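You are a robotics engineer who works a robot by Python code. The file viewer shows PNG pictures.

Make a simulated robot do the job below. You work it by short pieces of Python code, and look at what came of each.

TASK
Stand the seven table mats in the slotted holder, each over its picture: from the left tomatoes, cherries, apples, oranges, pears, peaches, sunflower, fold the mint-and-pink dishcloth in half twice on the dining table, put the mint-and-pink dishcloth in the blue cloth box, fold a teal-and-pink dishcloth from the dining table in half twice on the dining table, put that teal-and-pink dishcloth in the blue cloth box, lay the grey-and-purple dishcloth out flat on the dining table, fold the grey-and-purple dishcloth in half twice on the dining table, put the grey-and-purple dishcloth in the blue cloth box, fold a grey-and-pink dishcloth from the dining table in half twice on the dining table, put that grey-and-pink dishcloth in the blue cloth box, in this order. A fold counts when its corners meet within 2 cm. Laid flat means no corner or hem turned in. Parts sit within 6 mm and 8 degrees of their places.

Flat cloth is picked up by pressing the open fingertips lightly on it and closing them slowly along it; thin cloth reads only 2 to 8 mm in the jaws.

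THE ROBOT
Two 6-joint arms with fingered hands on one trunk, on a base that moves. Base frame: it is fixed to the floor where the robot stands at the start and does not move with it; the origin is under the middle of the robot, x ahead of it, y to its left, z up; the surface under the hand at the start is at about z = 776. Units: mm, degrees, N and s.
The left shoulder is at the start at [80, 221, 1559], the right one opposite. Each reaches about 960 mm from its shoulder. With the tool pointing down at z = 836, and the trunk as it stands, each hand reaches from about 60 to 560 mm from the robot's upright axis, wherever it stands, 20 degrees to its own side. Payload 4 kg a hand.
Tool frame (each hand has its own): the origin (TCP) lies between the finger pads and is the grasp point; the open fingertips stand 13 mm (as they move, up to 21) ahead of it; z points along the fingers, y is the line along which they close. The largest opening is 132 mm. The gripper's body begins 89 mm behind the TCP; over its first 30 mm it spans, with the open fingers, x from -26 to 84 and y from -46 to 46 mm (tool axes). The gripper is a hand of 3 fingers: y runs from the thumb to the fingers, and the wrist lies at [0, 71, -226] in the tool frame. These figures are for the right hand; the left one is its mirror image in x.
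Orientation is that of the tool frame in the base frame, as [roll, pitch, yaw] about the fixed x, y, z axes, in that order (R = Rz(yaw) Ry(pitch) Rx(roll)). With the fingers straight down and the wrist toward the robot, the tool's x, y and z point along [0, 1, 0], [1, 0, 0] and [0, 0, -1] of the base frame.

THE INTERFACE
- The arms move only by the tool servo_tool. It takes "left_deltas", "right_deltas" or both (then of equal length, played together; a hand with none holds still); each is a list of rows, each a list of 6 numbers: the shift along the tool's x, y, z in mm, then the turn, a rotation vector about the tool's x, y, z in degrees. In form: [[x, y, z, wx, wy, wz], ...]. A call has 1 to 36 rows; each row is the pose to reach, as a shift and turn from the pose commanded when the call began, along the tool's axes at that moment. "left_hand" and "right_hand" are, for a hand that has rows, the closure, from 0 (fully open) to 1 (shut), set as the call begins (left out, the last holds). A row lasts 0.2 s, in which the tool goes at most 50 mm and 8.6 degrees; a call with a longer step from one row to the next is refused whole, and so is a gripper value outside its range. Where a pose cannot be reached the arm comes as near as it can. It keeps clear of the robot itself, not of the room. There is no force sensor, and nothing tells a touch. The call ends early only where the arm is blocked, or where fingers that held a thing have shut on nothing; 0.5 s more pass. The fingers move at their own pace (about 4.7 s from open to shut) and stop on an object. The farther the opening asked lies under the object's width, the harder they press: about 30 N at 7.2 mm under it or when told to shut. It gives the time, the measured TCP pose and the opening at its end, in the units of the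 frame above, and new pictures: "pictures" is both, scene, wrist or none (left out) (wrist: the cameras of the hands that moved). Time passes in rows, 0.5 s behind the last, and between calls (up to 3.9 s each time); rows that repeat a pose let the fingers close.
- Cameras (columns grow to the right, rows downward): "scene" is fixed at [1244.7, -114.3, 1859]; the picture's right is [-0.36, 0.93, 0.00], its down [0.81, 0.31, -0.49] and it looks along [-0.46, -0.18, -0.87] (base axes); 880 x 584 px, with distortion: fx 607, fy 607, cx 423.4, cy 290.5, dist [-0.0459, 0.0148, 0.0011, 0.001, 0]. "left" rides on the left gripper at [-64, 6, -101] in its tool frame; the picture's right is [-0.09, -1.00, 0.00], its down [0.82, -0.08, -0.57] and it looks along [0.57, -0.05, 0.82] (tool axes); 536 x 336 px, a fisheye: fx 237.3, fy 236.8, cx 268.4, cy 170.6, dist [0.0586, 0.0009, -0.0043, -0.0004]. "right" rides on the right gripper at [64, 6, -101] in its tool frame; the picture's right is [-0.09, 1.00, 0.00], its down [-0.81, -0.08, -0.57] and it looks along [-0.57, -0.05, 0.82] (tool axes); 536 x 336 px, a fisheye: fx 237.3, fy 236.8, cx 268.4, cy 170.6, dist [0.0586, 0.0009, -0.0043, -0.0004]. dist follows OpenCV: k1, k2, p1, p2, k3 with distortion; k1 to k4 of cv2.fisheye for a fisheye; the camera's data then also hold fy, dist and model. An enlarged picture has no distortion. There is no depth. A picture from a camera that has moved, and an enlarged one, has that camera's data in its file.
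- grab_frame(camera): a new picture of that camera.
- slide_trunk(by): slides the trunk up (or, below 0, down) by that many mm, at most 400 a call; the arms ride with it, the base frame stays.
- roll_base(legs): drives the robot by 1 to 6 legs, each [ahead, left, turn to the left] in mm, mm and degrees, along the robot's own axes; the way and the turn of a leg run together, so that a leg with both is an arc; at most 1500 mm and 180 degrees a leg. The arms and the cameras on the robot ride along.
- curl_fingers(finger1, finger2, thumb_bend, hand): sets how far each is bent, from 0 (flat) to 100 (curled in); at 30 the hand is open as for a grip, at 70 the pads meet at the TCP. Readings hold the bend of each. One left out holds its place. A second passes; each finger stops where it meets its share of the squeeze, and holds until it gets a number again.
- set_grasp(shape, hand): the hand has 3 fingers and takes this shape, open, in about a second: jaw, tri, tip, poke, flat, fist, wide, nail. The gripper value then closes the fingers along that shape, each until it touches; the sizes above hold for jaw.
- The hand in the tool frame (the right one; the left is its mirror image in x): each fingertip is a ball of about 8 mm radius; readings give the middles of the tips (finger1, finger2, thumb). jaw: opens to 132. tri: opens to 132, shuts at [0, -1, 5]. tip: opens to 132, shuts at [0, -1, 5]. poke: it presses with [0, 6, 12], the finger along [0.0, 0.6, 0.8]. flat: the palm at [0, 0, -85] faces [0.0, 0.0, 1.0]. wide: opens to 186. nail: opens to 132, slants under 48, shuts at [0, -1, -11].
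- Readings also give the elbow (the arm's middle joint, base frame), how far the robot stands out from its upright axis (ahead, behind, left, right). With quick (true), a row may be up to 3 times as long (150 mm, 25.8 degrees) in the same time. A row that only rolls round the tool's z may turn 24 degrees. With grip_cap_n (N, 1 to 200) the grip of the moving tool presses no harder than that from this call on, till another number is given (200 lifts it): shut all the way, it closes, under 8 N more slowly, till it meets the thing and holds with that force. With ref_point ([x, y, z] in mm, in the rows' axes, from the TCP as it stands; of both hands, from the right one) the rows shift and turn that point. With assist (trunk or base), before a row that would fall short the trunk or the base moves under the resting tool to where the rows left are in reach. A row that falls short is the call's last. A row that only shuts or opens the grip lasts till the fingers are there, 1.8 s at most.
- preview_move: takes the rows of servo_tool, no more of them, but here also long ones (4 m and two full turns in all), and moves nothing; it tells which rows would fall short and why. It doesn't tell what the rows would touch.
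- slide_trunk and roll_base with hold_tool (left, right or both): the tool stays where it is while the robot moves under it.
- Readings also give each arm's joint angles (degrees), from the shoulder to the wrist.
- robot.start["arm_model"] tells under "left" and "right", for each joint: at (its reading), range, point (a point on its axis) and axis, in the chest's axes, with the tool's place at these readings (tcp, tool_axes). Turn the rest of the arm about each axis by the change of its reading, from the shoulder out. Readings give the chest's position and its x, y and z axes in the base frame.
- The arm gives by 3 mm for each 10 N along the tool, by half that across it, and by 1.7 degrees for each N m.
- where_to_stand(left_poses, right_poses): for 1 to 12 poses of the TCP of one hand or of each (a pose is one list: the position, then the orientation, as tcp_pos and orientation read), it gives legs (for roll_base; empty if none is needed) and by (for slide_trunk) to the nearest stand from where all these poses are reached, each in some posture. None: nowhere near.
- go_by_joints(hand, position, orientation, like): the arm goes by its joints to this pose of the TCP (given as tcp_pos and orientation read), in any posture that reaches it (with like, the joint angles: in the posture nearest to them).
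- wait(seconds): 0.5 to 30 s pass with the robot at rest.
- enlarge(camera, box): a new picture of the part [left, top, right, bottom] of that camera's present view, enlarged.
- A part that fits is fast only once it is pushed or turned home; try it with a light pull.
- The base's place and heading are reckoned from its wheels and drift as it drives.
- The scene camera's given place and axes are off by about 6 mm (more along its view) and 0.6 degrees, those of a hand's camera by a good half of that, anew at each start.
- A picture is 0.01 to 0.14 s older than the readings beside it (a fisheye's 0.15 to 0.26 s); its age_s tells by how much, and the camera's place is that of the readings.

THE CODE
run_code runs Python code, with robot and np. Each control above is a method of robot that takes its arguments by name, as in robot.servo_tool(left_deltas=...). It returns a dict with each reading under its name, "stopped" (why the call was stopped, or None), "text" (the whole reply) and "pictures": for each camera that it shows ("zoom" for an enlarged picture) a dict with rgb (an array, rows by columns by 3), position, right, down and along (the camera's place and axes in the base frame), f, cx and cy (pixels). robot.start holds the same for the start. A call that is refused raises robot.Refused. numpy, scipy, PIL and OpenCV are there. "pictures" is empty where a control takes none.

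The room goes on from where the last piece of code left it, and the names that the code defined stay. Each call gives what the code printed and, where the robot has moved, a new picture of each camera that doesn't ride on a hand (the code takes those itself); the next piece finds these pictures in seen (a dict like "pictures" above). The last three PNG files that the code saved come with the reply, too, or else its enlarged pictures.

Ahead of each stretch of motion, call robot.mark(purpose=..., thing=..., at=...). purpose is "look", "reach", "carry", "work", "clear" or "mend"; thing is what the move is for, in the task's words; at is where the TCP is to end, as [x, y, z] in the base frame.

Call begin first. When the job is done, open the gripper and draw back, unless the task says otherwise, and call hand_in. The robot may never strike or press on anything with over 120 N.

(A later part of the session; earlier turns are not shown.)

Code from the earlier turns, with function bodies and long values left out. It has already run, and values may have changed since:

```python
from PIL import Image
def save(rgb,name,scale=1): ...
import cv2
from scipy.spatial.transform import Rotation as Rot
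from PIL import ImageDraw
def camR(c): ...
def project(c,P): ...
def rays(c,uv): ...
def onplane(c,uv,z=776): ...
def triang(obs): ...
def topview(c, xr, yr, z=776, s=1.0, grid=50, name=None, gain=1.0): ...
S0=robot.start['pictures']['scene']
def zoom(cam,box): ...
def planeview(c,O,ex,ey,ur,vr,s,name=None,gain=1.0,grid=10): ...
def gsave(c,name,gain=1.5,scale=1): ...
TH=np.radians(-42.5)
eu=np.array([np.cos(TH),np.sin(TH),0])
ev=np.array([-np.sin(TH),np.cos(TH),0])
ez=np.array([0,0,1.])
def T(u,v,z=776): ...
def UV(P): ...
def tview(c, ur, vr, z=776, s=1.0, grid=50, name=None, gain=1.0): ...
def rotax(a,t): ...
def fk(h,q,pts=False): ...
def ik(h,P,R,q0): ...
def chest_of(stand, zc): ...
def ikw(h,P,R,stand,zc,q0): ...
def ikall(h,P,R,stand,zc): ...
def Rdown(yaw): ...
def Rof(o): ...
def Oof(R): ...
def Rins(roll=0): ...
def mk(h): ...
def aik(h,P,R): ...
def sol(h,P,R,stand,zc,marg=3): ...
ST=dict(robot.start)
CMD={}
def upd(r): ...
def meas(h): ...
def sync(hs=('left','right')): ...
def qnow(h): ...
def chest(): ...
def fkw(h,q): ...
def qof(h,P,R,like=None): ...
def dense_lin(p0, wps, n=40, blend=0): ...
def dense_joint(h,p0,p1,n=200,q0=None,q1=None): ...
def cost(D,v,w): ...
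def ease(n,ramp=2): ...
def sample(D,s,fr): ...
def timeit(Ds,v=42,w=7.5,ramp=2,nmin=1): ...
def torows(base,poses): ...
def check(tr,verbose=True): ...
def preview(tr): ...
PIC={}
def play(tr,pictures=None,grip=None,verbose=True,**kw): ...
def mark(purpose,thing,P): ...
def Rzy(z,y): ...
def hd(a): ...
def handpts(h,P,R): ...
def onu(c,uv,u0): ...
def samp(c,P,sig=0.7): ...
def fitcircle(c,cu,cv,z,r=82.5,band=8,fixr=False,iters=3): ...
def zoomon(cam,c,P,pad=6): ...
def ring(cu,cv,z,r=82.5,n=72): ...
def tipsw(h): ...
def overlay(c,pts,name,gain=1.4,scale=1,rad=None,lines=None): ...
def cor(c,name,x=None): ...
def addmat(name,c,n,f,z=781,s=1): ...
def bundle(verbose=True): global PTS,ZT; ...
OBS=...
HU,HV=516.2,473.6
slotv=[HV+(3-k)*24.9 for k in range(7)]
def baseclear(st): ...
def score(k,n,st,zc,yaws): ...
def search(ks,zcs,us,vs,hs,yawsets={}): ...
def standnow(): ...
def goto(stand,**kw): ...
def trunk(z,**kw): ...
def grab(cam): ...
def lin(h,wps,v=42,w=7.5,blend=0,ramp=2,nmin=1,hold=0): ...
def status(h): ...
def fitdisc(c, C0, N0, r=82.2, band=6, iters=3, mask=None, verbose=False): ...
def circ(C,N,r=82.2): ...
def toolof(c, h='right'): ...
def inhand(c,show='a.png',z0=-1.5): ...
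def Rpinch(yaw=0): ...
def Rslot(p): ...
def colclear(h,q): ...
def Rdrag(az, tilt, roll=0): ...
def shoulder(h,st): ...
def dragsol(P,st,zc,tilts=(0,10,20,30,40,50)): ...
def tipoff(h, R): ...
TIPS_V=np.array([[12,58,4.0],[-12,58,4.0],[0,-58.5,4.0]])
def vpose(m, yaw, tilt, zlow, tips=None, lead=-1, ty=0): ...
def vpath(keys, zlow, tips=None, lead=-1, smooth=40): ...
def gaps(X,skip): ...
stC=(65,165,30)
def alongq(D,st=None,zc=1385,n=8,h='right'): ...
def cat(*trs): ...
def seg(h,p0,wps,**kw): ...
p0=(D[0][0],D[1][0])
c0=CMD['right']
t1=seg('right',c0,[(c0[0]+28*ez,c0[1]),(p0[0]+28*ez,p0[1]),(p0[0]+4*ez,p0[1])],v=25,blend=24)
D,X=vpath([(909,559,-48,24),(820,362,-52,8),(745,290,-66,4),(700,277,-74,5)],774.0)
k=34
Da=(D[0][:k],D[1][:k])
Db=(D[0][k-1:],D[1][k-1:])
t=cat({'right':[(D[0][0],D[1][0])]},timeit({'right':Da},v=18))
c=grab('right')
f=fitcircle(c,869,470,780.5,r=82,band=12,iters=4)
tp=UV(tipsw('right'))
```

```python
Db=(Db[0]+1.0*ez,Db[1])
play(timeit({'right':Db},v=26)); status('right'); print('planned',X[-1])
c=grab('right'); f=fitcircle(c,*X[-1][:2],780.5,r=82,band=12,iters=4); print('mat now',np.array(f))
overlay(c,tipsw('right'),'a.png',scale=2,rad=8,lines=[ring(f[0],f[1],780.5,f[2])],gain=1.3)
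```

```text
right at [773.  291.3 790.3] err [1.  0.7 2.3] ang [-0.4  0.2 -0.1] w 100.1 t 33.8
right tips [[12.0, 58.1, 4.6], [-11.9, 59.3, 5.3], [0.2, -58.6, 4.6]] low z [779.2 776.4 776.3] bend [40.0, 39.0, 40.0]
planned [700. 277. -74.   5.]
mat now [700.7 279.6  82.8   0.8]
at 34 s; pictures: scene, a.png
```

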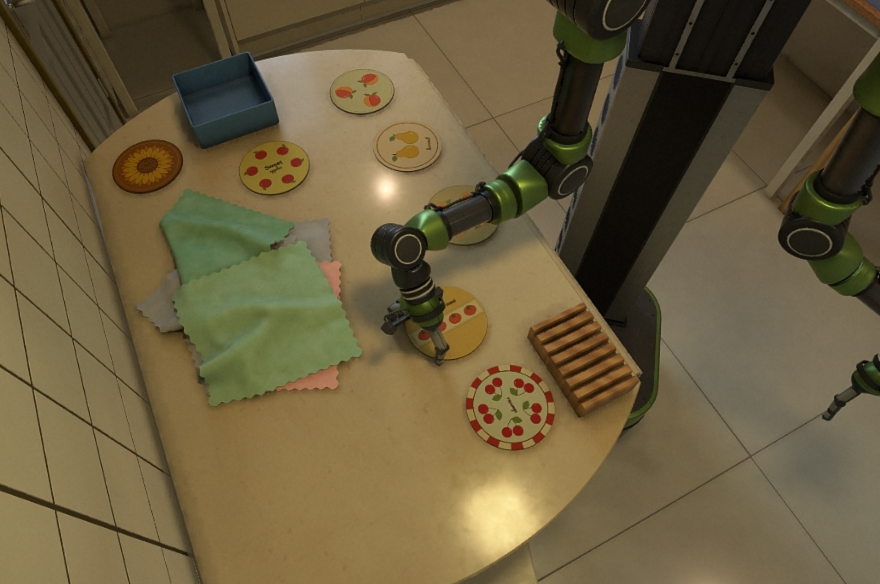

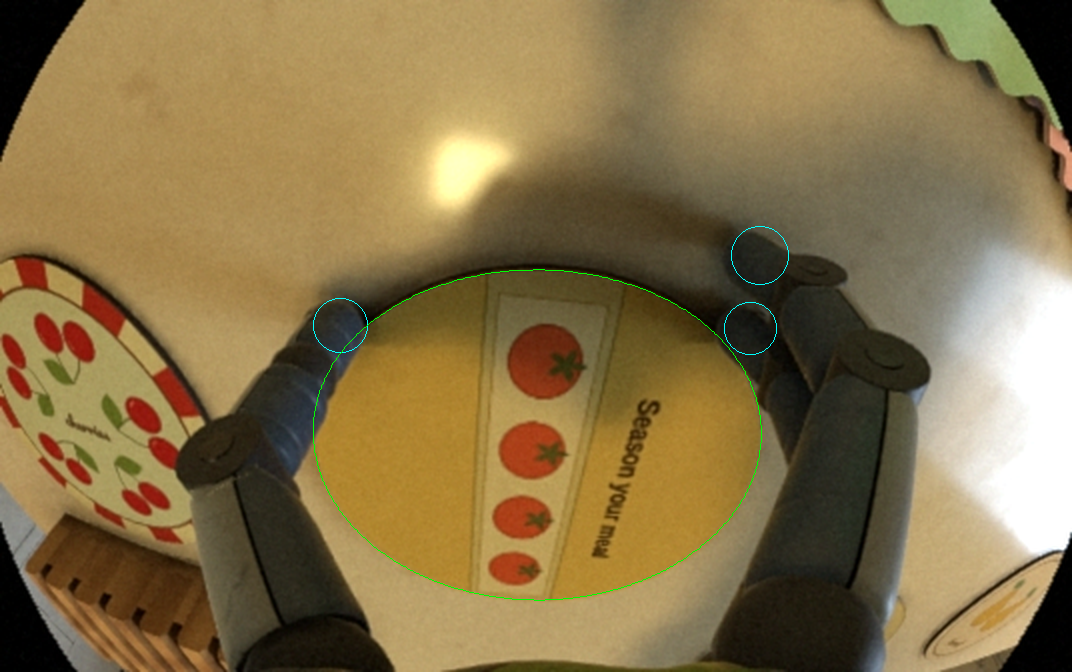

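```python
mark('carry','tomatoes table mat',meas('right')[0])
goto(stC,hold_tool='right'); print(UV(meas('right')[0]),ST['right_orientation'],ST['chest position']); status('right'); print(qnow('right'),qnow('left'))
```

```text
stand [ 59.2 167.   30.3] stopped None t 38.9
[770.2 292.7 789.8] [179.3, -5.0, -26.2] [157.9, 80.7, 1385.2]
right tips [[12.2, 56.8, 5.9], [-12.3, 59.9, 5.1], [0.2, -58.6, 4.6]] low z [777.7 776.4 775.5] bend [40.0, 38.0, 40.0]
[  8.9  32.   52.4  39.6 -78.6  87.2] [ 72.8   0.1  69.7  20.1 -85.4  -0.8]
at 39 s; pictures: scene
```

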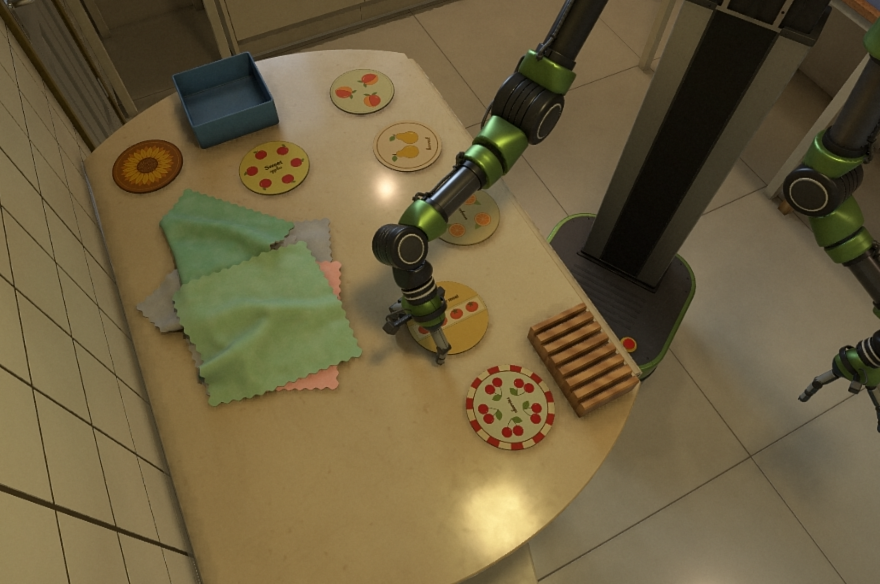

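```python
TH0=TH; O=np.zeros(3)
def T(u,v,z=776): return O+u*eu+v*ev+z*ez
def UVd(P):
    P=np.asarray(P,float); return np.stack([P@eu,P@ev,P@ez],-1)
def UV(P): return UVd(np.asarray(P,float)-O)
_cor0=cor
def cor(c,name,x=None):
    d=_cor0(c,name,x)
    if name=='scene':
        Rz=rotax([0,0,1],TH-TH0); d['position']=O+Rz@d['position']
        for k in ('right','down','along'): d[k]=Rz@d[k]
    return d
def reloc(seenuv,trueuv,rot=True):
    # things known at trueuv were seen by a hand camera at seenuv: shift the table frame in the wheels' frame
    global O,TH,eu,ev
    S=np.atleast_2d(np.array(seenuv,float)); Q=np.atleast_2d(np.array(trueuv,float)); a=0
    if rot and len(S)>1:
        s=S-S.mean(0); q=Q-Q.mean(0); a=np.arctan2((q[:,0]*s[:,1]-q[:,1]*s[:,0]).sum(),(q*s).sum())
    Pm=T(*S.mean(0),0); TH+=a; eu=np.array([np.cos(TH),np.sin(TH),0]); ev=np.array([-np.sin(TH),np.cos(TH),0])
    O=Pm-Q.mean(0)[0]*eu-Q.mean(0)[1]*ev; print('frame: O',O,'turn',round(np.degrees(TH-TH0),2))
def tview(c,ur,vr,z=776,s=1.0,grid=50,name=None,gain=1.0,marks=None):
    H=int(round((ur[1]-ur[0])*s)); W=int(round((vr[1]-vr[0])*s))
    X=ur[1]-(np.arange(H)+.5)/s; Y=vr[1]-(np.arange(W)+.5)/s
    XX,YY=np.meshgrid(X,Y,indexing='ij')
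    P=O+XX.ravel()[:,None]*eu+YY.ravel()[:,None]*ev+z*ez
    uv=project(c,P).astype(np.float32)
    img=cv2.remap(np.ascontiguousarray(c['rgb']),uv[:,0].reshape(H,W),uv[:,1].reshape(H,W),cv2.INTER_CUBIC)
    if gain!=1: img=np.clip(img.astype(float)*gain,0,255).astype(np.uint8)
    if name:
        im=Image.fromarray(img); d=ImageDraw.Draw(im,'RGBA')
        if grid:
            for x in np.arange(np.ceil(ur[0]/grid)*grid,ur[1],grid):
                r=(ur[1]-x)*s; d.line([(0,r),(W,r)],fill=(255,255,255,60)); d.text((2,r-11),str(int(x)),fill=(255,255,0,255))
            for y in np.arange(np.ceil(vr[0]/grid)*grid,vr[1],grid):
                cc=(vr[1]-y)*s; d.line([(cc,0),(cc,H)],fill=(255,255,255,60)); d.text((cc+2,2),str(int(y)),fill=(0,255,255,255))
        for m in (marks if marks is not None else []):
            r=(ur[1]-m[0])*s; cc=(vr[1]-m[1])*s; d.ellipse([cc-3,r-3,cc+3,r+3],outline=(255,0,0,255))
        im.save(name)
    return img
def vpose(m,yaw,tilt,zlow,tips=None,lead=-1,ty=0):
    tips=TIPS_V if tips is None else tips
    R=Rdown(yaw)@rotax([0,1,0],np.radians(tilt))
    fi=1 if lead<0 else 0
    for _ in range(4):
        tp=tips@R.T; low=tp[:,2]-[8,8,9]; R=R@rotax([1,0,0],(min(low[0],low[1])-low[2])/(tips[0,1]-tips[2,1]))
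    tp=UVd(tips@R.T); low=tp[:,2]-[8,8,9]
    a,b=tp[2,:2],tp[fi,:2]; ra,rb=82.2+7.5,82.2+7.0; d=np.linalg.norm(b-a); e=(b-a)/d; s=(ra*ra-rb*rb+d*d)/(2*d); n=np.array([-e[1],e[0]])
    if n@UVd(lead*R[:,0])[:2]<0: n=-n
    mrel=a+s*e+np.sqrt(ra*ra-s*s)*n
    return T(m[0]-mrel[0],m[1]-mrel[1],zlow-low.min()),R
def play(tr,pictures=None,grip=None,verbose=True,**kw):
    n=len(next(iter(tr.values()))); i=0; r=None
    while i<n:
        a={h+'_deltas':torows(CMD[h],p[i:i+36]) for h,p in tr.items()}
        if i==0 and grip:
            for h,g in grip.items(): a[h+'_hand']=float(g)
        if i+36>=n and pictures: a['pictures']=pictures
        r=upd(robot.servo_tool(**a,**kw))
        for h,p in tr.items(): CMD[h]=p[min(i+36,n)-1]
        PIC.update(r['pictures'])
        if r['stopped']:
            print('STOPPED:',r['stopped']); sync(tr.keys()); break
        i+=36
    if verbose:
        for h in tr:
            P,R=meas(h); print(h,'at',UV(P),'err',UVd(P-CMD[h][0]),'ang',np.degrees(Rot.from_matrix(CMD[h][1].T@R).as_rotvec()),'w',ST[h+'_gripper_width'],'t',ST['t'])
    return r
def szoom(P,pad=6): return cor(zoomon('scene',cor(S0,'scene'),P,pad),'scene')
def smat(u,v,band=12,r=82):
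    f=fitcircle(szoom(ring(u,v,780.5,100)),u,v,780.5,r=r,band=band,iters=4); return np.array(f)
c=grab('right')
fh=np.array(fitcircle(c,690,278,780.5,r=82,band=14,iters=4)); fs=smat(690,278,16); print('tomatoes hand',fh,'scene',fs)
fh2=np.array(fitcircle(c,679,490,780.5,r=82,band=14,iters=4)); fs2=smat(679,490); print('cherries hand',fh2,'scene',fs2)
tview(c,(400,1000),(-100,650),z=780.5,s=1.5,name='a.png',gain=1.3);
```

```text
tomatoes hand [693.7 271.5  82.6   0.9] scene [697.2 271.2  82.2   0.8]
cherries hand [684.  488.8  76.2   0.4] scene [678.8 489.6  82.2   0.8]
at 39 s; pictures: a.png
```

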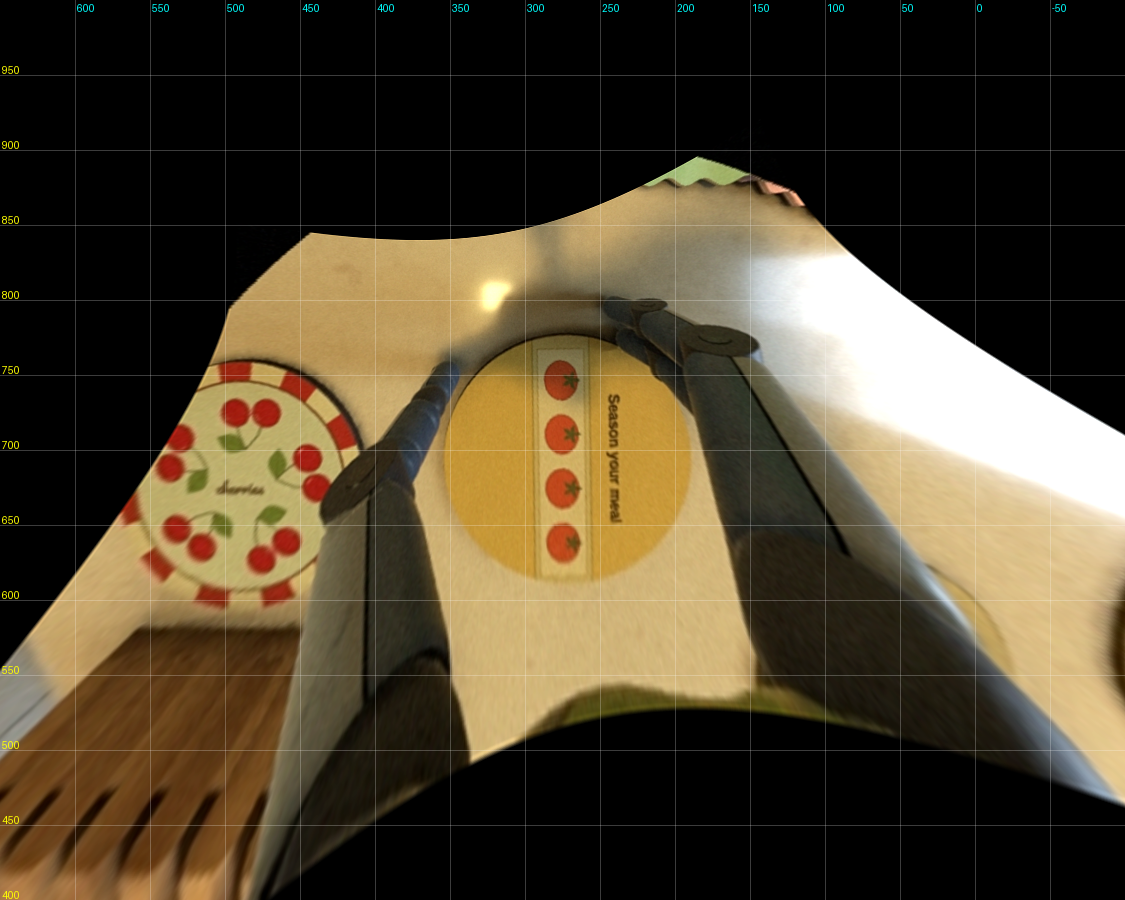

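```python
reloc([fh[:2]],[fs[:2]])
def handcloud(h,P,R,open_=84):
    s=1 if h=='right' else -1
    L=np.array([[12,open_,13],[-12,open_,13],[0,-open_,13],[28,46,-60],[-28,46,-60],[28,-46,-60],[-28,-46,-60],[90*s,6,-101],[0,71,-226],[0,0,13]],float); return UV(P+L@R.T)
def lowover(h,poses,open_=84,u0=395):
    pts=np.concatenate([handcloud(h,*p,open_) for p in poses]); m=pts[:,0]>u0
    return (pts[m][:,2].min() if m.any() else None), pts[:,0].max()
VE=262
sync()
Ppre=T(340,VE,778.5)
Dl=dense_joint('left',CMD['left'],(Ppre,Rpinch()),q0=qnow('left'))
tl_=timeit({'left':Dl}); check(tl_); print(lowover('left',tl_['left']))
print(np.array([UV(p[0]) for p in tl_['left']])[::2])
preview(tl_)
```

```text
frame: O [-2.4  2.6  0. ] turn 0.0
left 22 rows; q end [-84.  -25.8  90.1 -58.  -46.7  89. ] min [-84.  -25.8  69.8 -58.  -84.4   1.6] max [ 69.   -0.4  90.1  18.8 -46.7  89. ] maxstep 8.7 elbow/wrist end [ -57.7  499.4 1031.   115.3  264.3  848.8] low z [1008.3  842.9]
(np.float64(768.6917558622032), np.float64(411.0340712021033))
[[ 20.4 779.6 630.4]
 [ 76.  761.6 620.2]
 [136.4 735.6 618.3]
 [193.3 704.5 626.6]
 [247.8 665.4 642.5]
 [297.3 615.5 663.4]
 [337.3 554.3 686.9]
 [363.5 484.  711.1]
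 [373.  408.8 734.9]
 [365.  333.2 757.5]
 [345.3 273.4 775.1]]
every row is in reach
left fingertips at the last pose, as now bent (base frame): [[421.0, -47.0, 852.0], [438.0, -29.0, 852.0], [429.0, -37.0, 703.0]]
at 39 s; pictures: scene
```

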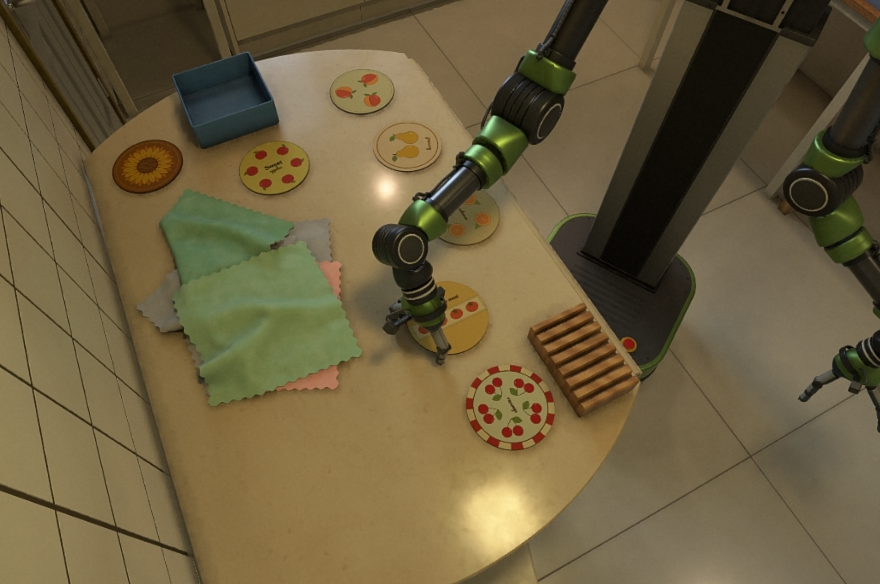

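```python
tt=np.linspace(0,1,len(Dl[0]))
Dl2=(Dl[0]-(45*np.sin(np.pi*tt**1.8))[:,None]*eu,Dl[1])
TIPS_V=np.array([[12,58.5,4.8],[-12,58.5,4.8],[0,-58.6,4.6]])
D,X=vpath([(698,275,-74,5),(600,265,-82,3),(475,VE,-88,0)],775.5)
print(UV(D[0][0]),UV(CMD['right'][0]),gaps(X,['tomatoes']))
tr=timeit({'left':Dl2,'right':D}); ok=check(tr); lo=lowover('left',tr['left'],50); print(lo); preview(tr)
print([round(colclear('left',qof('left',*p))) for p in tr['left']])
if ok and lo[0] is None:
    mark('carry','tomatoes table mat',D[0][-1])
    play(tr,grip={'left':0.78}); status('right'); status('left')
```

```text
[769.6 288.8 789.2] [773.7 292.5 789.8] {'oranges': 41, 'holder': 35}
left 22 rows; q end [-84.  -25.8  90.1 -58.  -46.7  89. ] min [-84.  -25.8  69.8 -58.  -84.4   1.6] max [ 69.   -0.4  90.1  18.8 -46.7  89. ] maxstep 9.3 elbow/wrist end [ -57.7  499.4 1031.   115.3  264.3  848.8] low z [1008.3  842.9]
right 22 rows; q end [  1.2  -4.2 101.2  36.3 -78.3 115.5] min [  1.2  -4.2  53.4  36.3 -80.9  87.2] max [  9.2  31.  101.2  40.5 -78.3 115.5] maxstep 3.8 elbow/wrist end [ 250.1   18.5 1009.   550.9  185.6 1013.8] low z [1009.  1013.8]
(None, np.float64(366.8816000769448))
every row is in reach
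left fingertips at the last pose, as now bent (base frame): [[421.0, -47.0, 852.0], [438.0, -29.0, 852.0], [429.0, -37.0, 703.0]]
right fingertips at the last pose, as now bent (base frame): [[549.0, -229.0, 782.0], [528.0, -216.0, 783.0], [615.0, -133.0, 785.0]]
[107, 102, 94, 85, 73, 61, 48, 38, 32, 34, 44, 59, 78, 84, 78, 74, 72, 70, 68, 67, 62, 58]
left at [340.  261.7 778.1] err [ 0.  -0.3 -0.4] ang [-0.  -0.  -0.2] w 28.8 t 43.8
right at [549.7 257.7 790.5] err [ 1.5 -0.2  1.8] ang [ 0.   0.3 -0.2] w 83.8 t 43.8
right tips [[12.2, 50.2, 4.9], [-12.5, 51.3, 4.6], [0.1, -52.2, 3.9]] low z [777.3 777.5 778. ] bend [45.0, 44.0, 45.0]
left tips [[-12.1, 22.1, 4.6], [11.7, 21.4, 5.6], [0.1, -23.0, 4.1]] low z [792.2 791.5 746.1] bend [62.0, 62.0, 61.0]
at 44 s; pictures: scene
```

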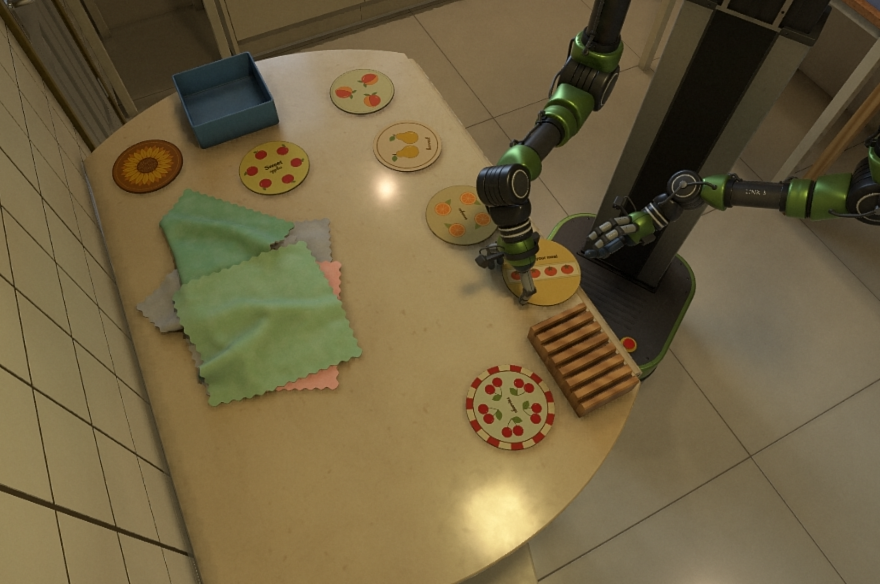

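```python
c=grab('right'); fh=np.array(fitcircle(c,470,262,780.5,r=82,band=14,iters=4)); fs=smat(472,262,16); print('hand',fh,'scene',fs)
overlay(c,tipsw('right'),'a.png',scale=2,rad=8,lines=[ring(fh[0],fh[1],780.5,fh[2]),[T(430,0),T(430,560)]],gain=1.3)
cl=grab('left'); overlay(cl,tipsw('left'),'b.png',scale=2,rad=8,lines=[ring(fs[0],fs[1],780.5,82.2),[T(402,0,749),T(402,540,749)],[T(430,0),T(430,558)]],gain=1.3)
```

```text
hand [470.6 265.3  83.    0.7] scene [470.4 263.8  82.2   0.8]
at 44 s; pictures: a.png, b.png
```

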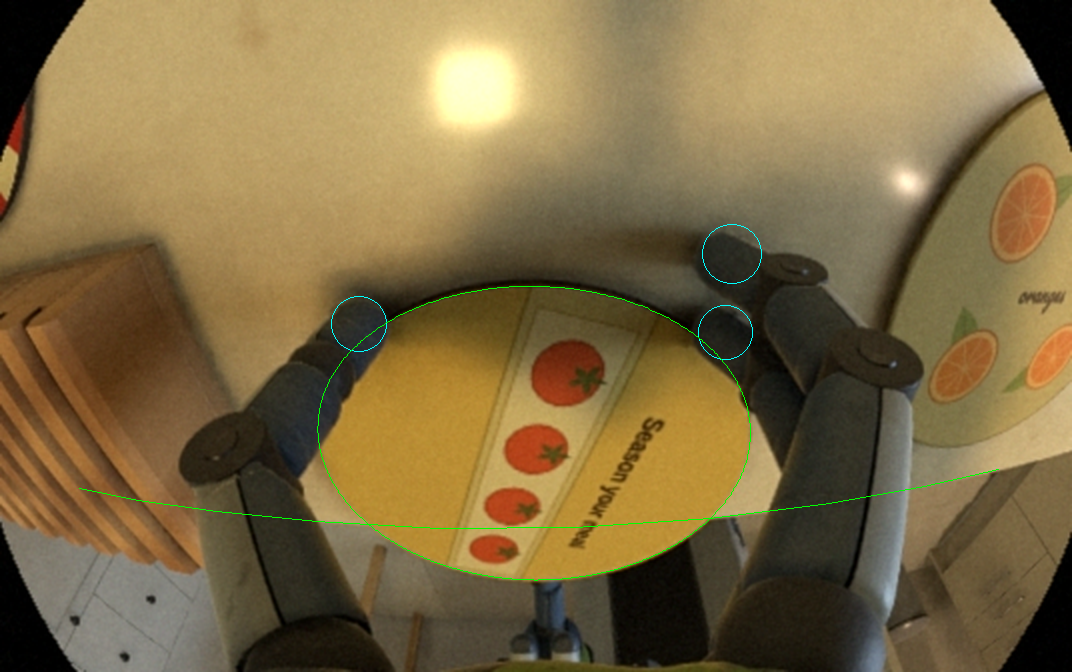

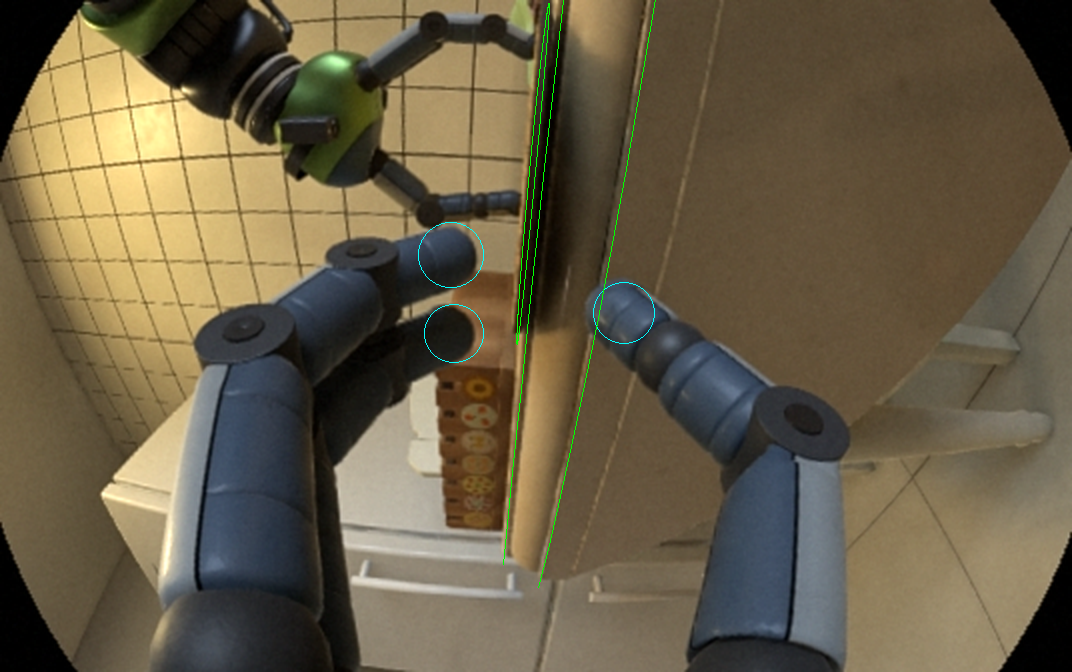

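```python
PU=384.5; MU=449
cr=CMD['right']
tr=timeit({'right':dense_lin(cr,[(cr[0]-(470.4-MU)*eu,cr[1])]),'left':dense_lin(CMD['left'],[(T(PU,264.5,778.8),Rpinch())])},v=10)
mark('reach','tomatoes table mat',T(PU,264.5,778.8))
play(tr,grip={'left':0.865}); status('right'); status('left')
```

```text
right at [528.  258.3 790.4] err [1.1 0.3 1.7] ang [ 0.   0.2 -0.2] w 83.8 t 45.7
left at [385.3 264.3 778.4] err [ 0.8 -0.2 -0.4] ang [-0.1 -0.1 -0.2] w 17.8 t 45.7
right tips [[12.2, 50.2, 4.9], [-12.5, 51.3, 4.6], [0.1, -52.2, 3.9]] low z [777.2 777.4 777.9] bend [45.0, 44.0, 45.0]
left tips [[-11.9, 16.9, 4.8], [11.8, 16.6, 5.1], [0.1, -17.7, 3.9]] low z [787.3 787.  751.7] bend [65.0, 65.0, 65.0]
at 46 s; pictures: scene
```

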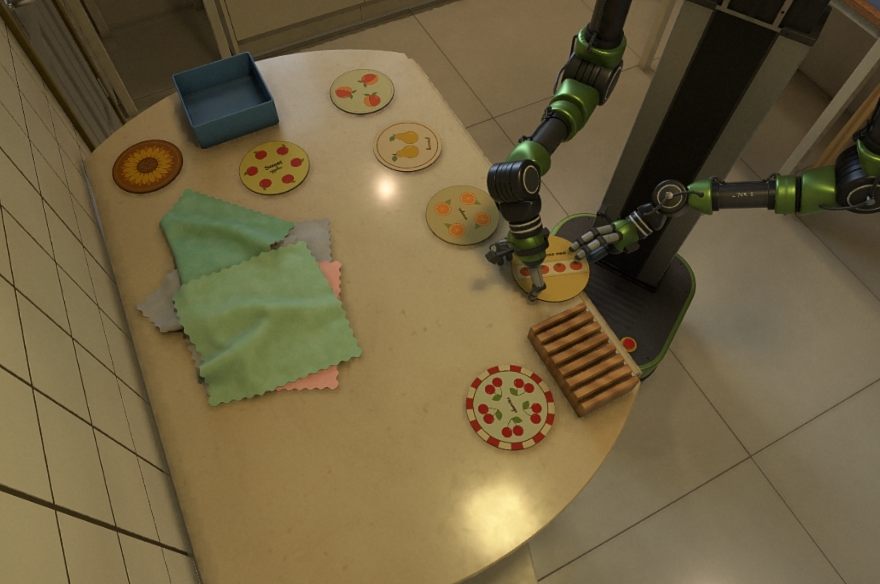

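```python
fs=smat(449,264,10); print('scene',fs)
cl=grab('left'); z=cor(zoom('left',[200,90,340,210]),'left'); overlay(z,tipsw('left'),'a.png',scale=2,rad=8,gain=1.5)
z=szoom(ring(420,264,780,70)); overlay(z,tipsw('left')[:2],'b.png',rad=8,gain=1.3)
```

```text
scene [448.5 264.4  82.3   0.7]
at 46 s; pictures: a.png, b.png
```

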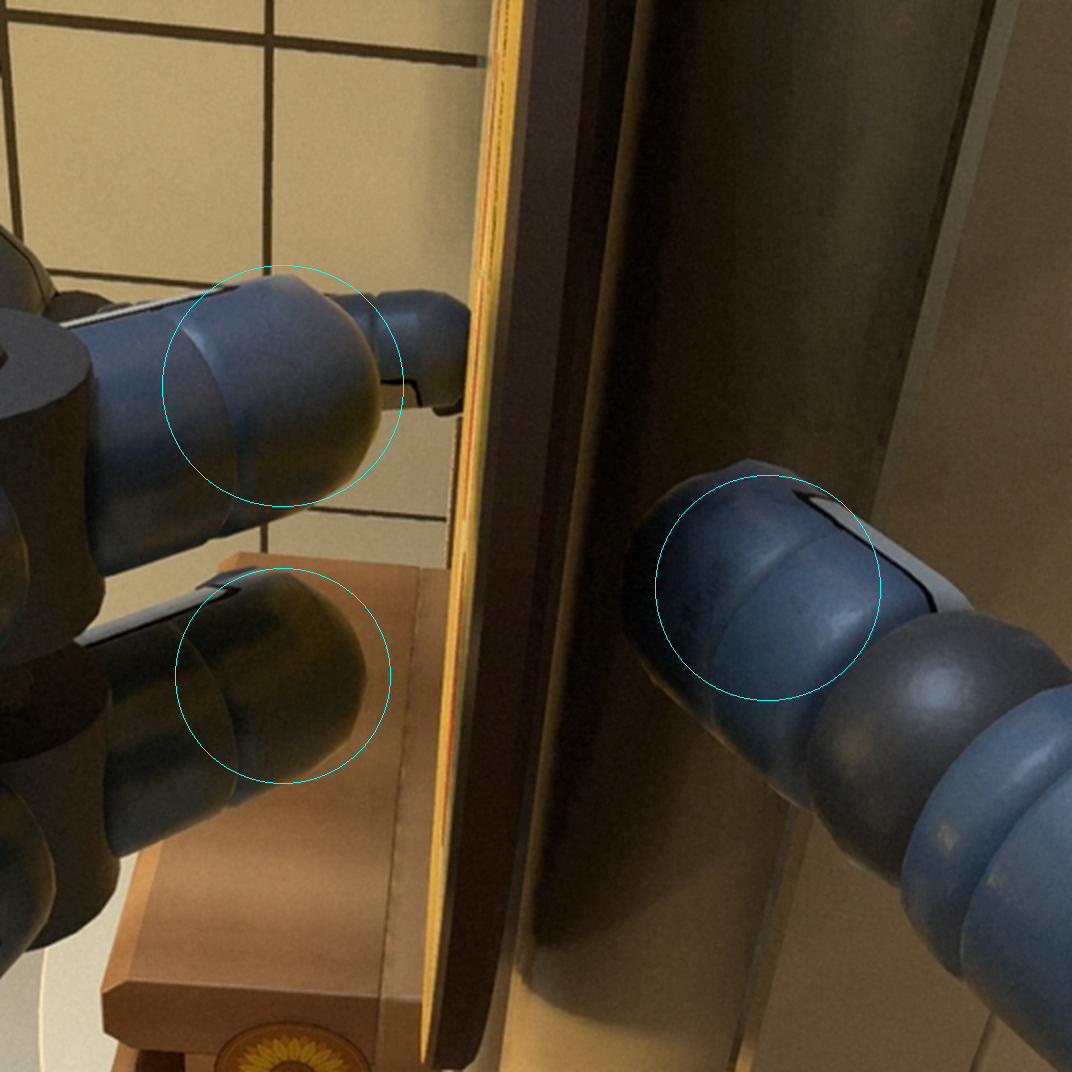

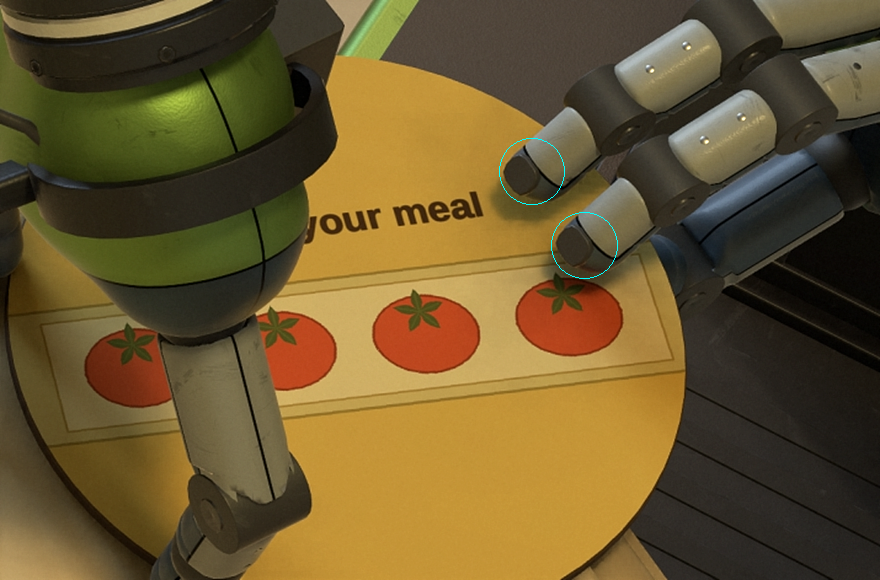

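```python
tl=tipsw('left'); zraw=zoom('left',[200,90,340,210])
for P_,uv in ((tl[0],(262/2,390/2)),(tl[1],(260/2,676/2)),(tl[2],(750/2,586/2))): OBS.append(('left',zraw,P_,uv,.7))
cr=CMD['right']
Pw,Rw=vpose((660,215),-70,12,850)
trr_=seg('right',cr,[(cr[0]+8*eu+8*ez,cr[1]),(cr[0]+25*eu+45*ez,cr[1]),(Pw,Rw)],v=35,blend=20)
trr_['left']=[CMD['left']]*len(trr_['right'])
check(trr_)
mark('reach','tomatoes table mat',CMD['left'][0])
play(trr_,grip={'left':1.0,'right':0.29}); status('left')
```

```text
right 9 rows; q end [ 13.4  17.3  86.7  40.1 -93.5  88.9] min [ -0.1  -6.   86.7  35.7 -93.5  88.9] max [ 13.4  17.3 106.2  40.1 -78.8 118.6] maxstep 5.6 elbow/wrist end [ 382.2   55.6 1039.2  708.5  154.1 1086.1] low z [1008.6 1022.2]
left 9 rows; q end [-72.6 -22.2  88.  -55.3 -38.9  78.8] min [-72.6 -22.2  88.  -55.3 -38.9  78.8] max [-72.6 -22.2  88.  -55.3 -38.9  78.8] maxstep 1.5 elbow/wrist end [ -60.   466.2 1023.5  159.5  266.6  849.1] low z [1023.5  849.1]
right at [730.4 233.1 864.5] err [ 0.6 -0.3  0.2] ang [ 0.2 -0.   0.3] w 132.0 t 48.0
left at [385.5 264.1 778.4] err [ 1.  -0.4 -0.4] ang [-0.1  0.  -0.2] w 2.9 t 48.0
left tips [[-11.8, 8.2, 4.1], [11.9, 7.4, 4.3], [-0.7, -7.1, 3.5]] low z [778.6 777.8 762.3] bend [70.0, 70.0, 73.0]
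at 48 s; pictures: scene, 095_zoom.png
```

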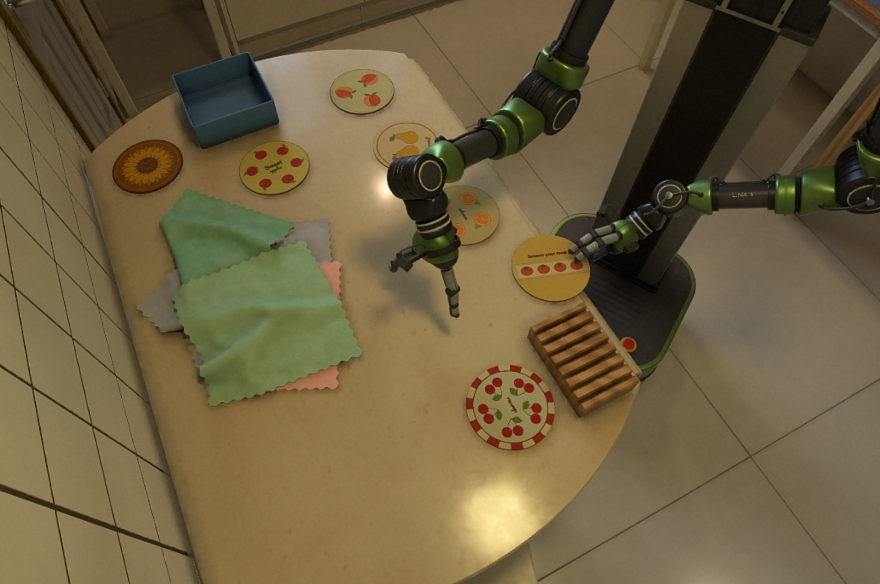

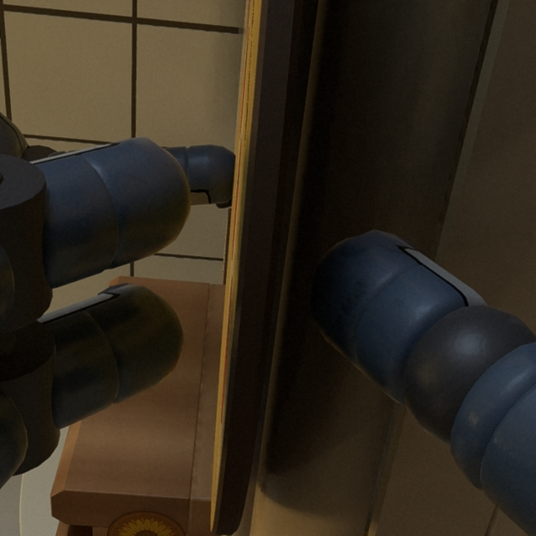

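```python
mark('carry','tomatoes table mat',T(HU,slotv[0],867)-64*Rslot(15)[:,2])
play(lin('left',[(CMD['left'][0]+25*ez+6*eu,Rpinch())],v=12)); status('left')
```

```text
left at [391.2 264.1 803.1] err [ 0.7 -0.4 -0.7] ang [ 0.1 -0.  -0.2] w 2.9 t 49.2
left tips [[-11.7, 8.1, 4.4], [12.0, 8.3, 4.9], [0.2, -6.8, 2.0]] low z [803.2 803.3 787.3] bend [70.0, 70.0, 74.0]
at 49 s; pictures: scene
```

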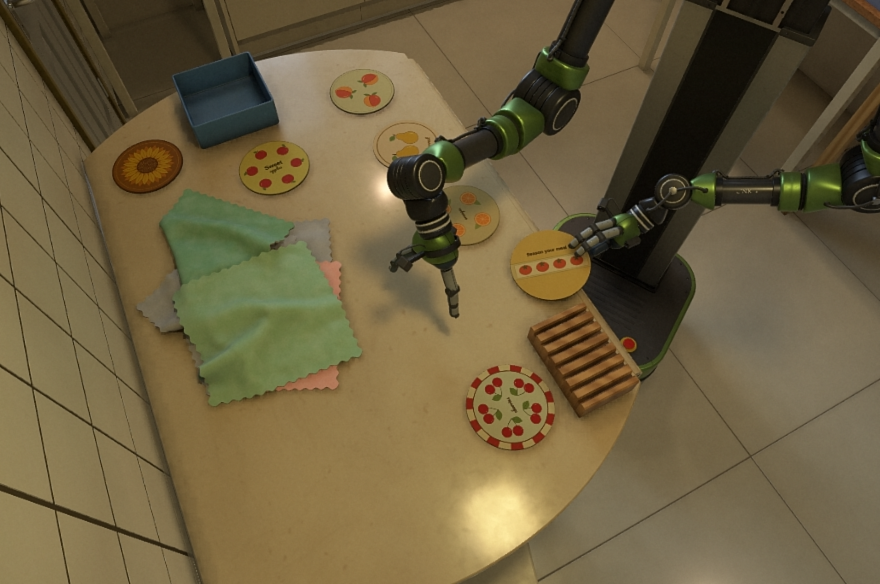

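```python
P,R=meas('left'); Cm=P+63.5*R[:,2]
cl=grab('left'); overlay(cl,[],'a.png',scale=2,gain=1.4,lines=[circ(Cm+2.2*R[:,1],R[:,1])])
z=szoom(circ(Cm,ez,100)); C_,N_,q=fitdisc(z,Cm+2.2*ez,ez); print(UV(C_),UVd(N_),q); overlay(z,[],'b.png',lines=[circ(Cm+2.2*R[:,1],R[:,1])])
```

```text
[451.9 263.9 795.5] [0.2 0.  1. ] 0.9285714285714286
at 49 s; pictures: a.png, b.png
```

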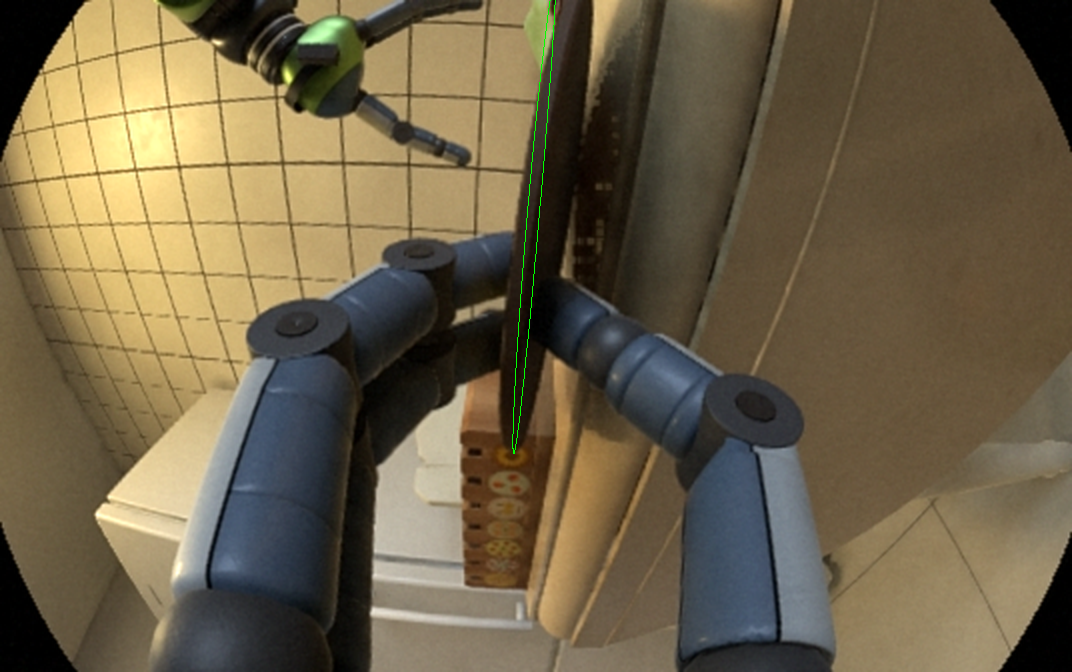

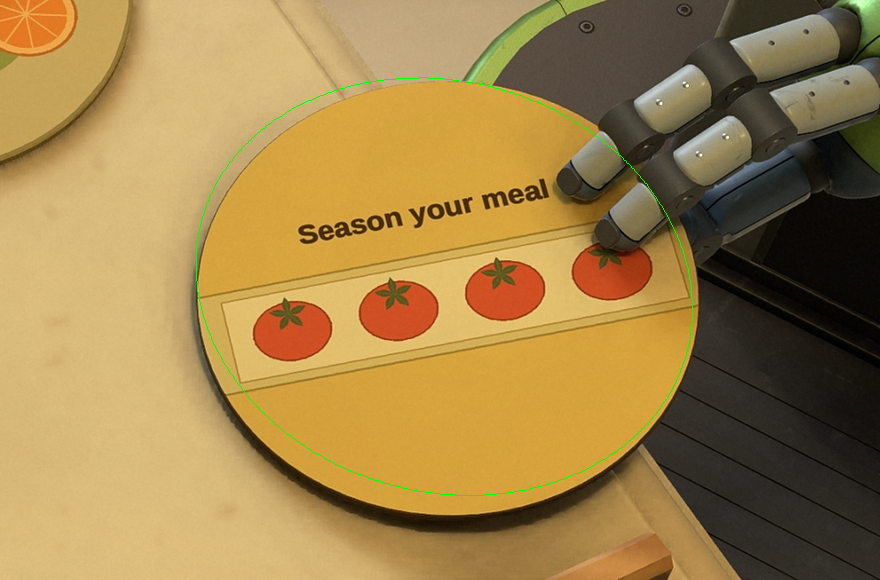

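```python
def Rmat(p,roll,yaw=0):
    z=np.cos(np.radians(p))*hd(yaw)-np.sin(np.radians(p))*ez
    return Rzy(z,ez)@rotax([0,0,1],-np.radians(roll))
def hand_of(C,Rm,G):
    # G=(centre in tool, mat axes in tool)
    R=Rm@G[1].T; return C-R@G[0],R
def Gof(delta,c=None):
    Rd=rotax([1,0,0],np.radians(delta))
    return (np.array([0,0.5,3.3])+Rd@np.array([0,0,58.0]) if c is None else np.array(c,float),Rd)
def lowz(Rm): nz=abs(Rm[2,1]); return 82.2*np.sqrt(max(0,1-nz*nz))+2.2*nz
P,R=meas('left'); print(R.T@(C_-2.2*N_-P),np.degrees(np.arcsin(R.T@N_)))
G=Gof(10.3); print(G[0], UVd(Rmat(15,90).T))
def rollpath(C0,p0,C1,G,clear=(1,6),n=90,p1=15):
    Ps=[];Rs=[]
    for s in np.linspace(0,1,n):
        Rm=Rmat(p0+(p1-p0)*s,90*s); z=776+lowz(Rm)+clear[0]+(clear[1]-clear[0])*s
        C=T(C0[0]+(C1[0]-C0[0])*s,C0[1]+(C1[1]-C0[1])*s,z); h_=hand_of(C,Rm,G); Ps.append(h_[0]); Rs.append(h_[1])
    return np.array(Ps),np.array(Rs)
def join(*Ds): return np.concatenate([D[0] for D in Ds]),np.concatenate([D[1] for D in Ds])
def smoothD(D,k):
    Ps,Rs=D; N=len(Ps); P2=Ps.copy(); R2=Rs.copy()
    for i in range(N):
        w=min(k,i,N-1-i)
        if w>0:
            P2[i]=Ps[i-w:i+w+1].mean(0); U_,_,V_=np.linalg.svd(Rs[i-w:i+w+1].mean(0)); R2[i]=U_@V_
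    return P2,R2
def fromcmd(h,D):
    # start the path at the commanded pose, fading the difference out
    P0,R0=CMD[h]; n=len(D[0]); w=np.clip(1-np.arange(n)/(0.3*n),0,1); dp=P0-D[0][0]; dr=Rot.from_matrix(D[1][0].T@R0).as_rotvec()
    return D[0]+w[:,None]*dp,np.array([D[1][i]@Rot.from_rotvec(dr*w[i]).as_matrix() for i in range(n)])
D1=rollpath((451.5,264),10.3,(500,290),G,clear=(1,12))
pend=hand_of(T(512,330,917),Rmat(15,90),G)
D=smoothD(join(D1,dense_lin((D1[0][-1],D1[1][-1]),[pend])),8)
print(UV(D[0][0]),UV(CMD['left'][0])); D=fromcmd('left',D)
tr=timeit({'left':D},v=30,w=7); check(tr); print(lowover('left',tr['left'],12)); print([round(colclear('left',qof('left',*p))) for p in tr['left']]); preview(tr)
print(np.array([UV(p[0]) for p in tr['left']]))
```

```text
[-0.2 -9.7 60.3] [ 0.1 81.   9. ]
[ 0.  -9.9 60.4] [[-0.3  0.  -1. ]
 [ 0.   1.   0. ]
 [ 1.   0.  -0.3]]
[391.1 264.  803.7] [390.5 264.5 803.8]
left 17 rows; q end [-40.1 -26.3 116.1  57.6 -24.3  37.5] min [-71.  -26.3  93.9 -49.8 -39.3  36.9] max [-40.1 -23.6 116.1  58.4 -12.1  74. ] maxstep 13.8 elbow/wrist end [-110.6  417.2 1031.9  226.3  358.8  993.4] low z [1026.2  875.7]
(np.float64(792.8500975253432), np.float64(467.35366473438853))
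[66, 67, 68, 69, 70, 71, 72, 73, 74, 75, 76, 77, 78, 80, 83, 85, 86]
every row is in reach
left fingertips at the last pose, as now bent (base frame): [[565.0, -59.0, 943.0], [560.0, -55.0, 920.0], [552.0, -68.0, 932.0]]
[[391.8 265.1 804.9]
 [394.4 266.2 808.9]
 [398.2 268.  816.4]
 [402.1 269.8 825.1]
 [406.  271.5 834.2]
 [409.8 273.3 843. ]
 [413.7 275.1 851.3]
 [417.4 277.  858.9]
 [421.2 278.9 865.8]
 [425.  280.8 871.8]
 [428.8 282.7 876.8]
 [432.6 284.6 880.8]
 [436.4 286.6 883.7]
 [441.2 291.8 889.6]
 [447.3 310.3 911. ]
 [451.1 322.7 925.5]
 [452.9 328.9 932.8]]
at 49 s; pictures: scene
```

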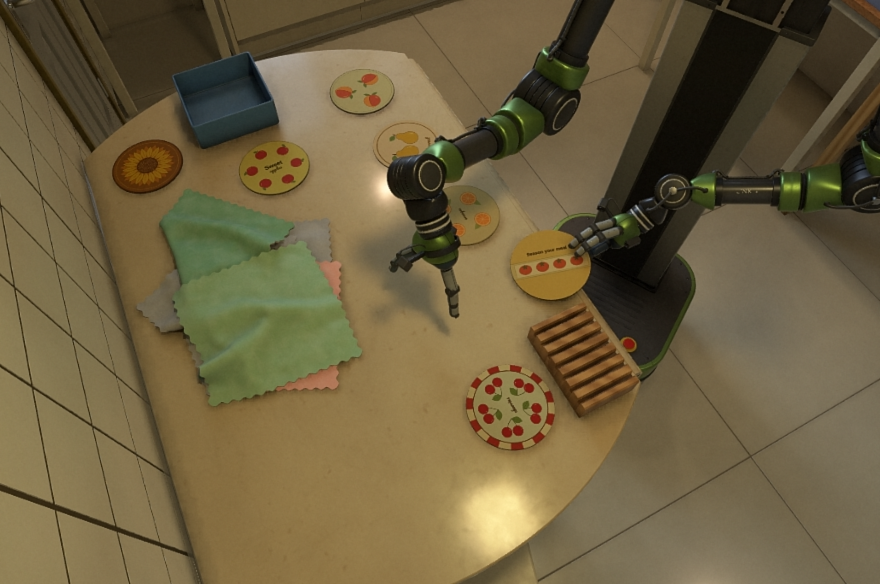

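```python
play(tr); status('left'); print(qnow('left'))
```

```text
left at [453.6 328.3 932.6] err [ 0.7 -0.6 -0.2] ang [-0.  -0.   0.2] w 2.9 t 53.0
left tips [[-11.7, 8.1, 4.4], [12.1, 8.0, 4.1], [0.2, -6.8, 2.0]] low z [935.2 912.3 922.6] bend [70.0, 70.0, 74.0]
[-41.  -26.7 116.4  56.4 -23.3  38.6]
at 53 s; pictures: scene
```

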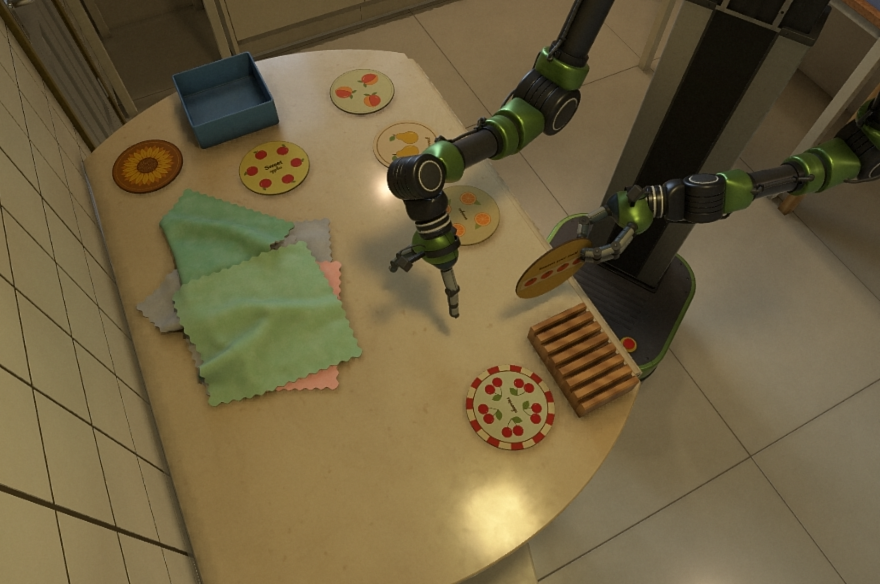

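```python
def matpose(G):
    P,R=meas('left'); return P+R@G[0],R@G[1]
Cm,Rm=matpose(G)
z=szoom(circ(Cm,Rm[:,1],105)); C_,N_,q=fitdisc(z,Cm+2.2*Rm[:,1],Rm[:,1],band=10,iters=4); print(UV(Cm),UV(C_-2.2*N_),np.degrees(np.arcsin(UVd(N_))),q)
overlay(z,[],'b.png',lines=[circ(C_,N_)])
cl=grab('left'); overlay(cl,[],'a.png',scale=2,gain=1.4,lines=[circ(C_,N_)])
```

```text
[512.7 329.4 916.8] [518.9 335.7 927.1] [-1.1 88.2  1.3] 0.7912087912087912
at 53 s; pictures: b.png, a.png
```

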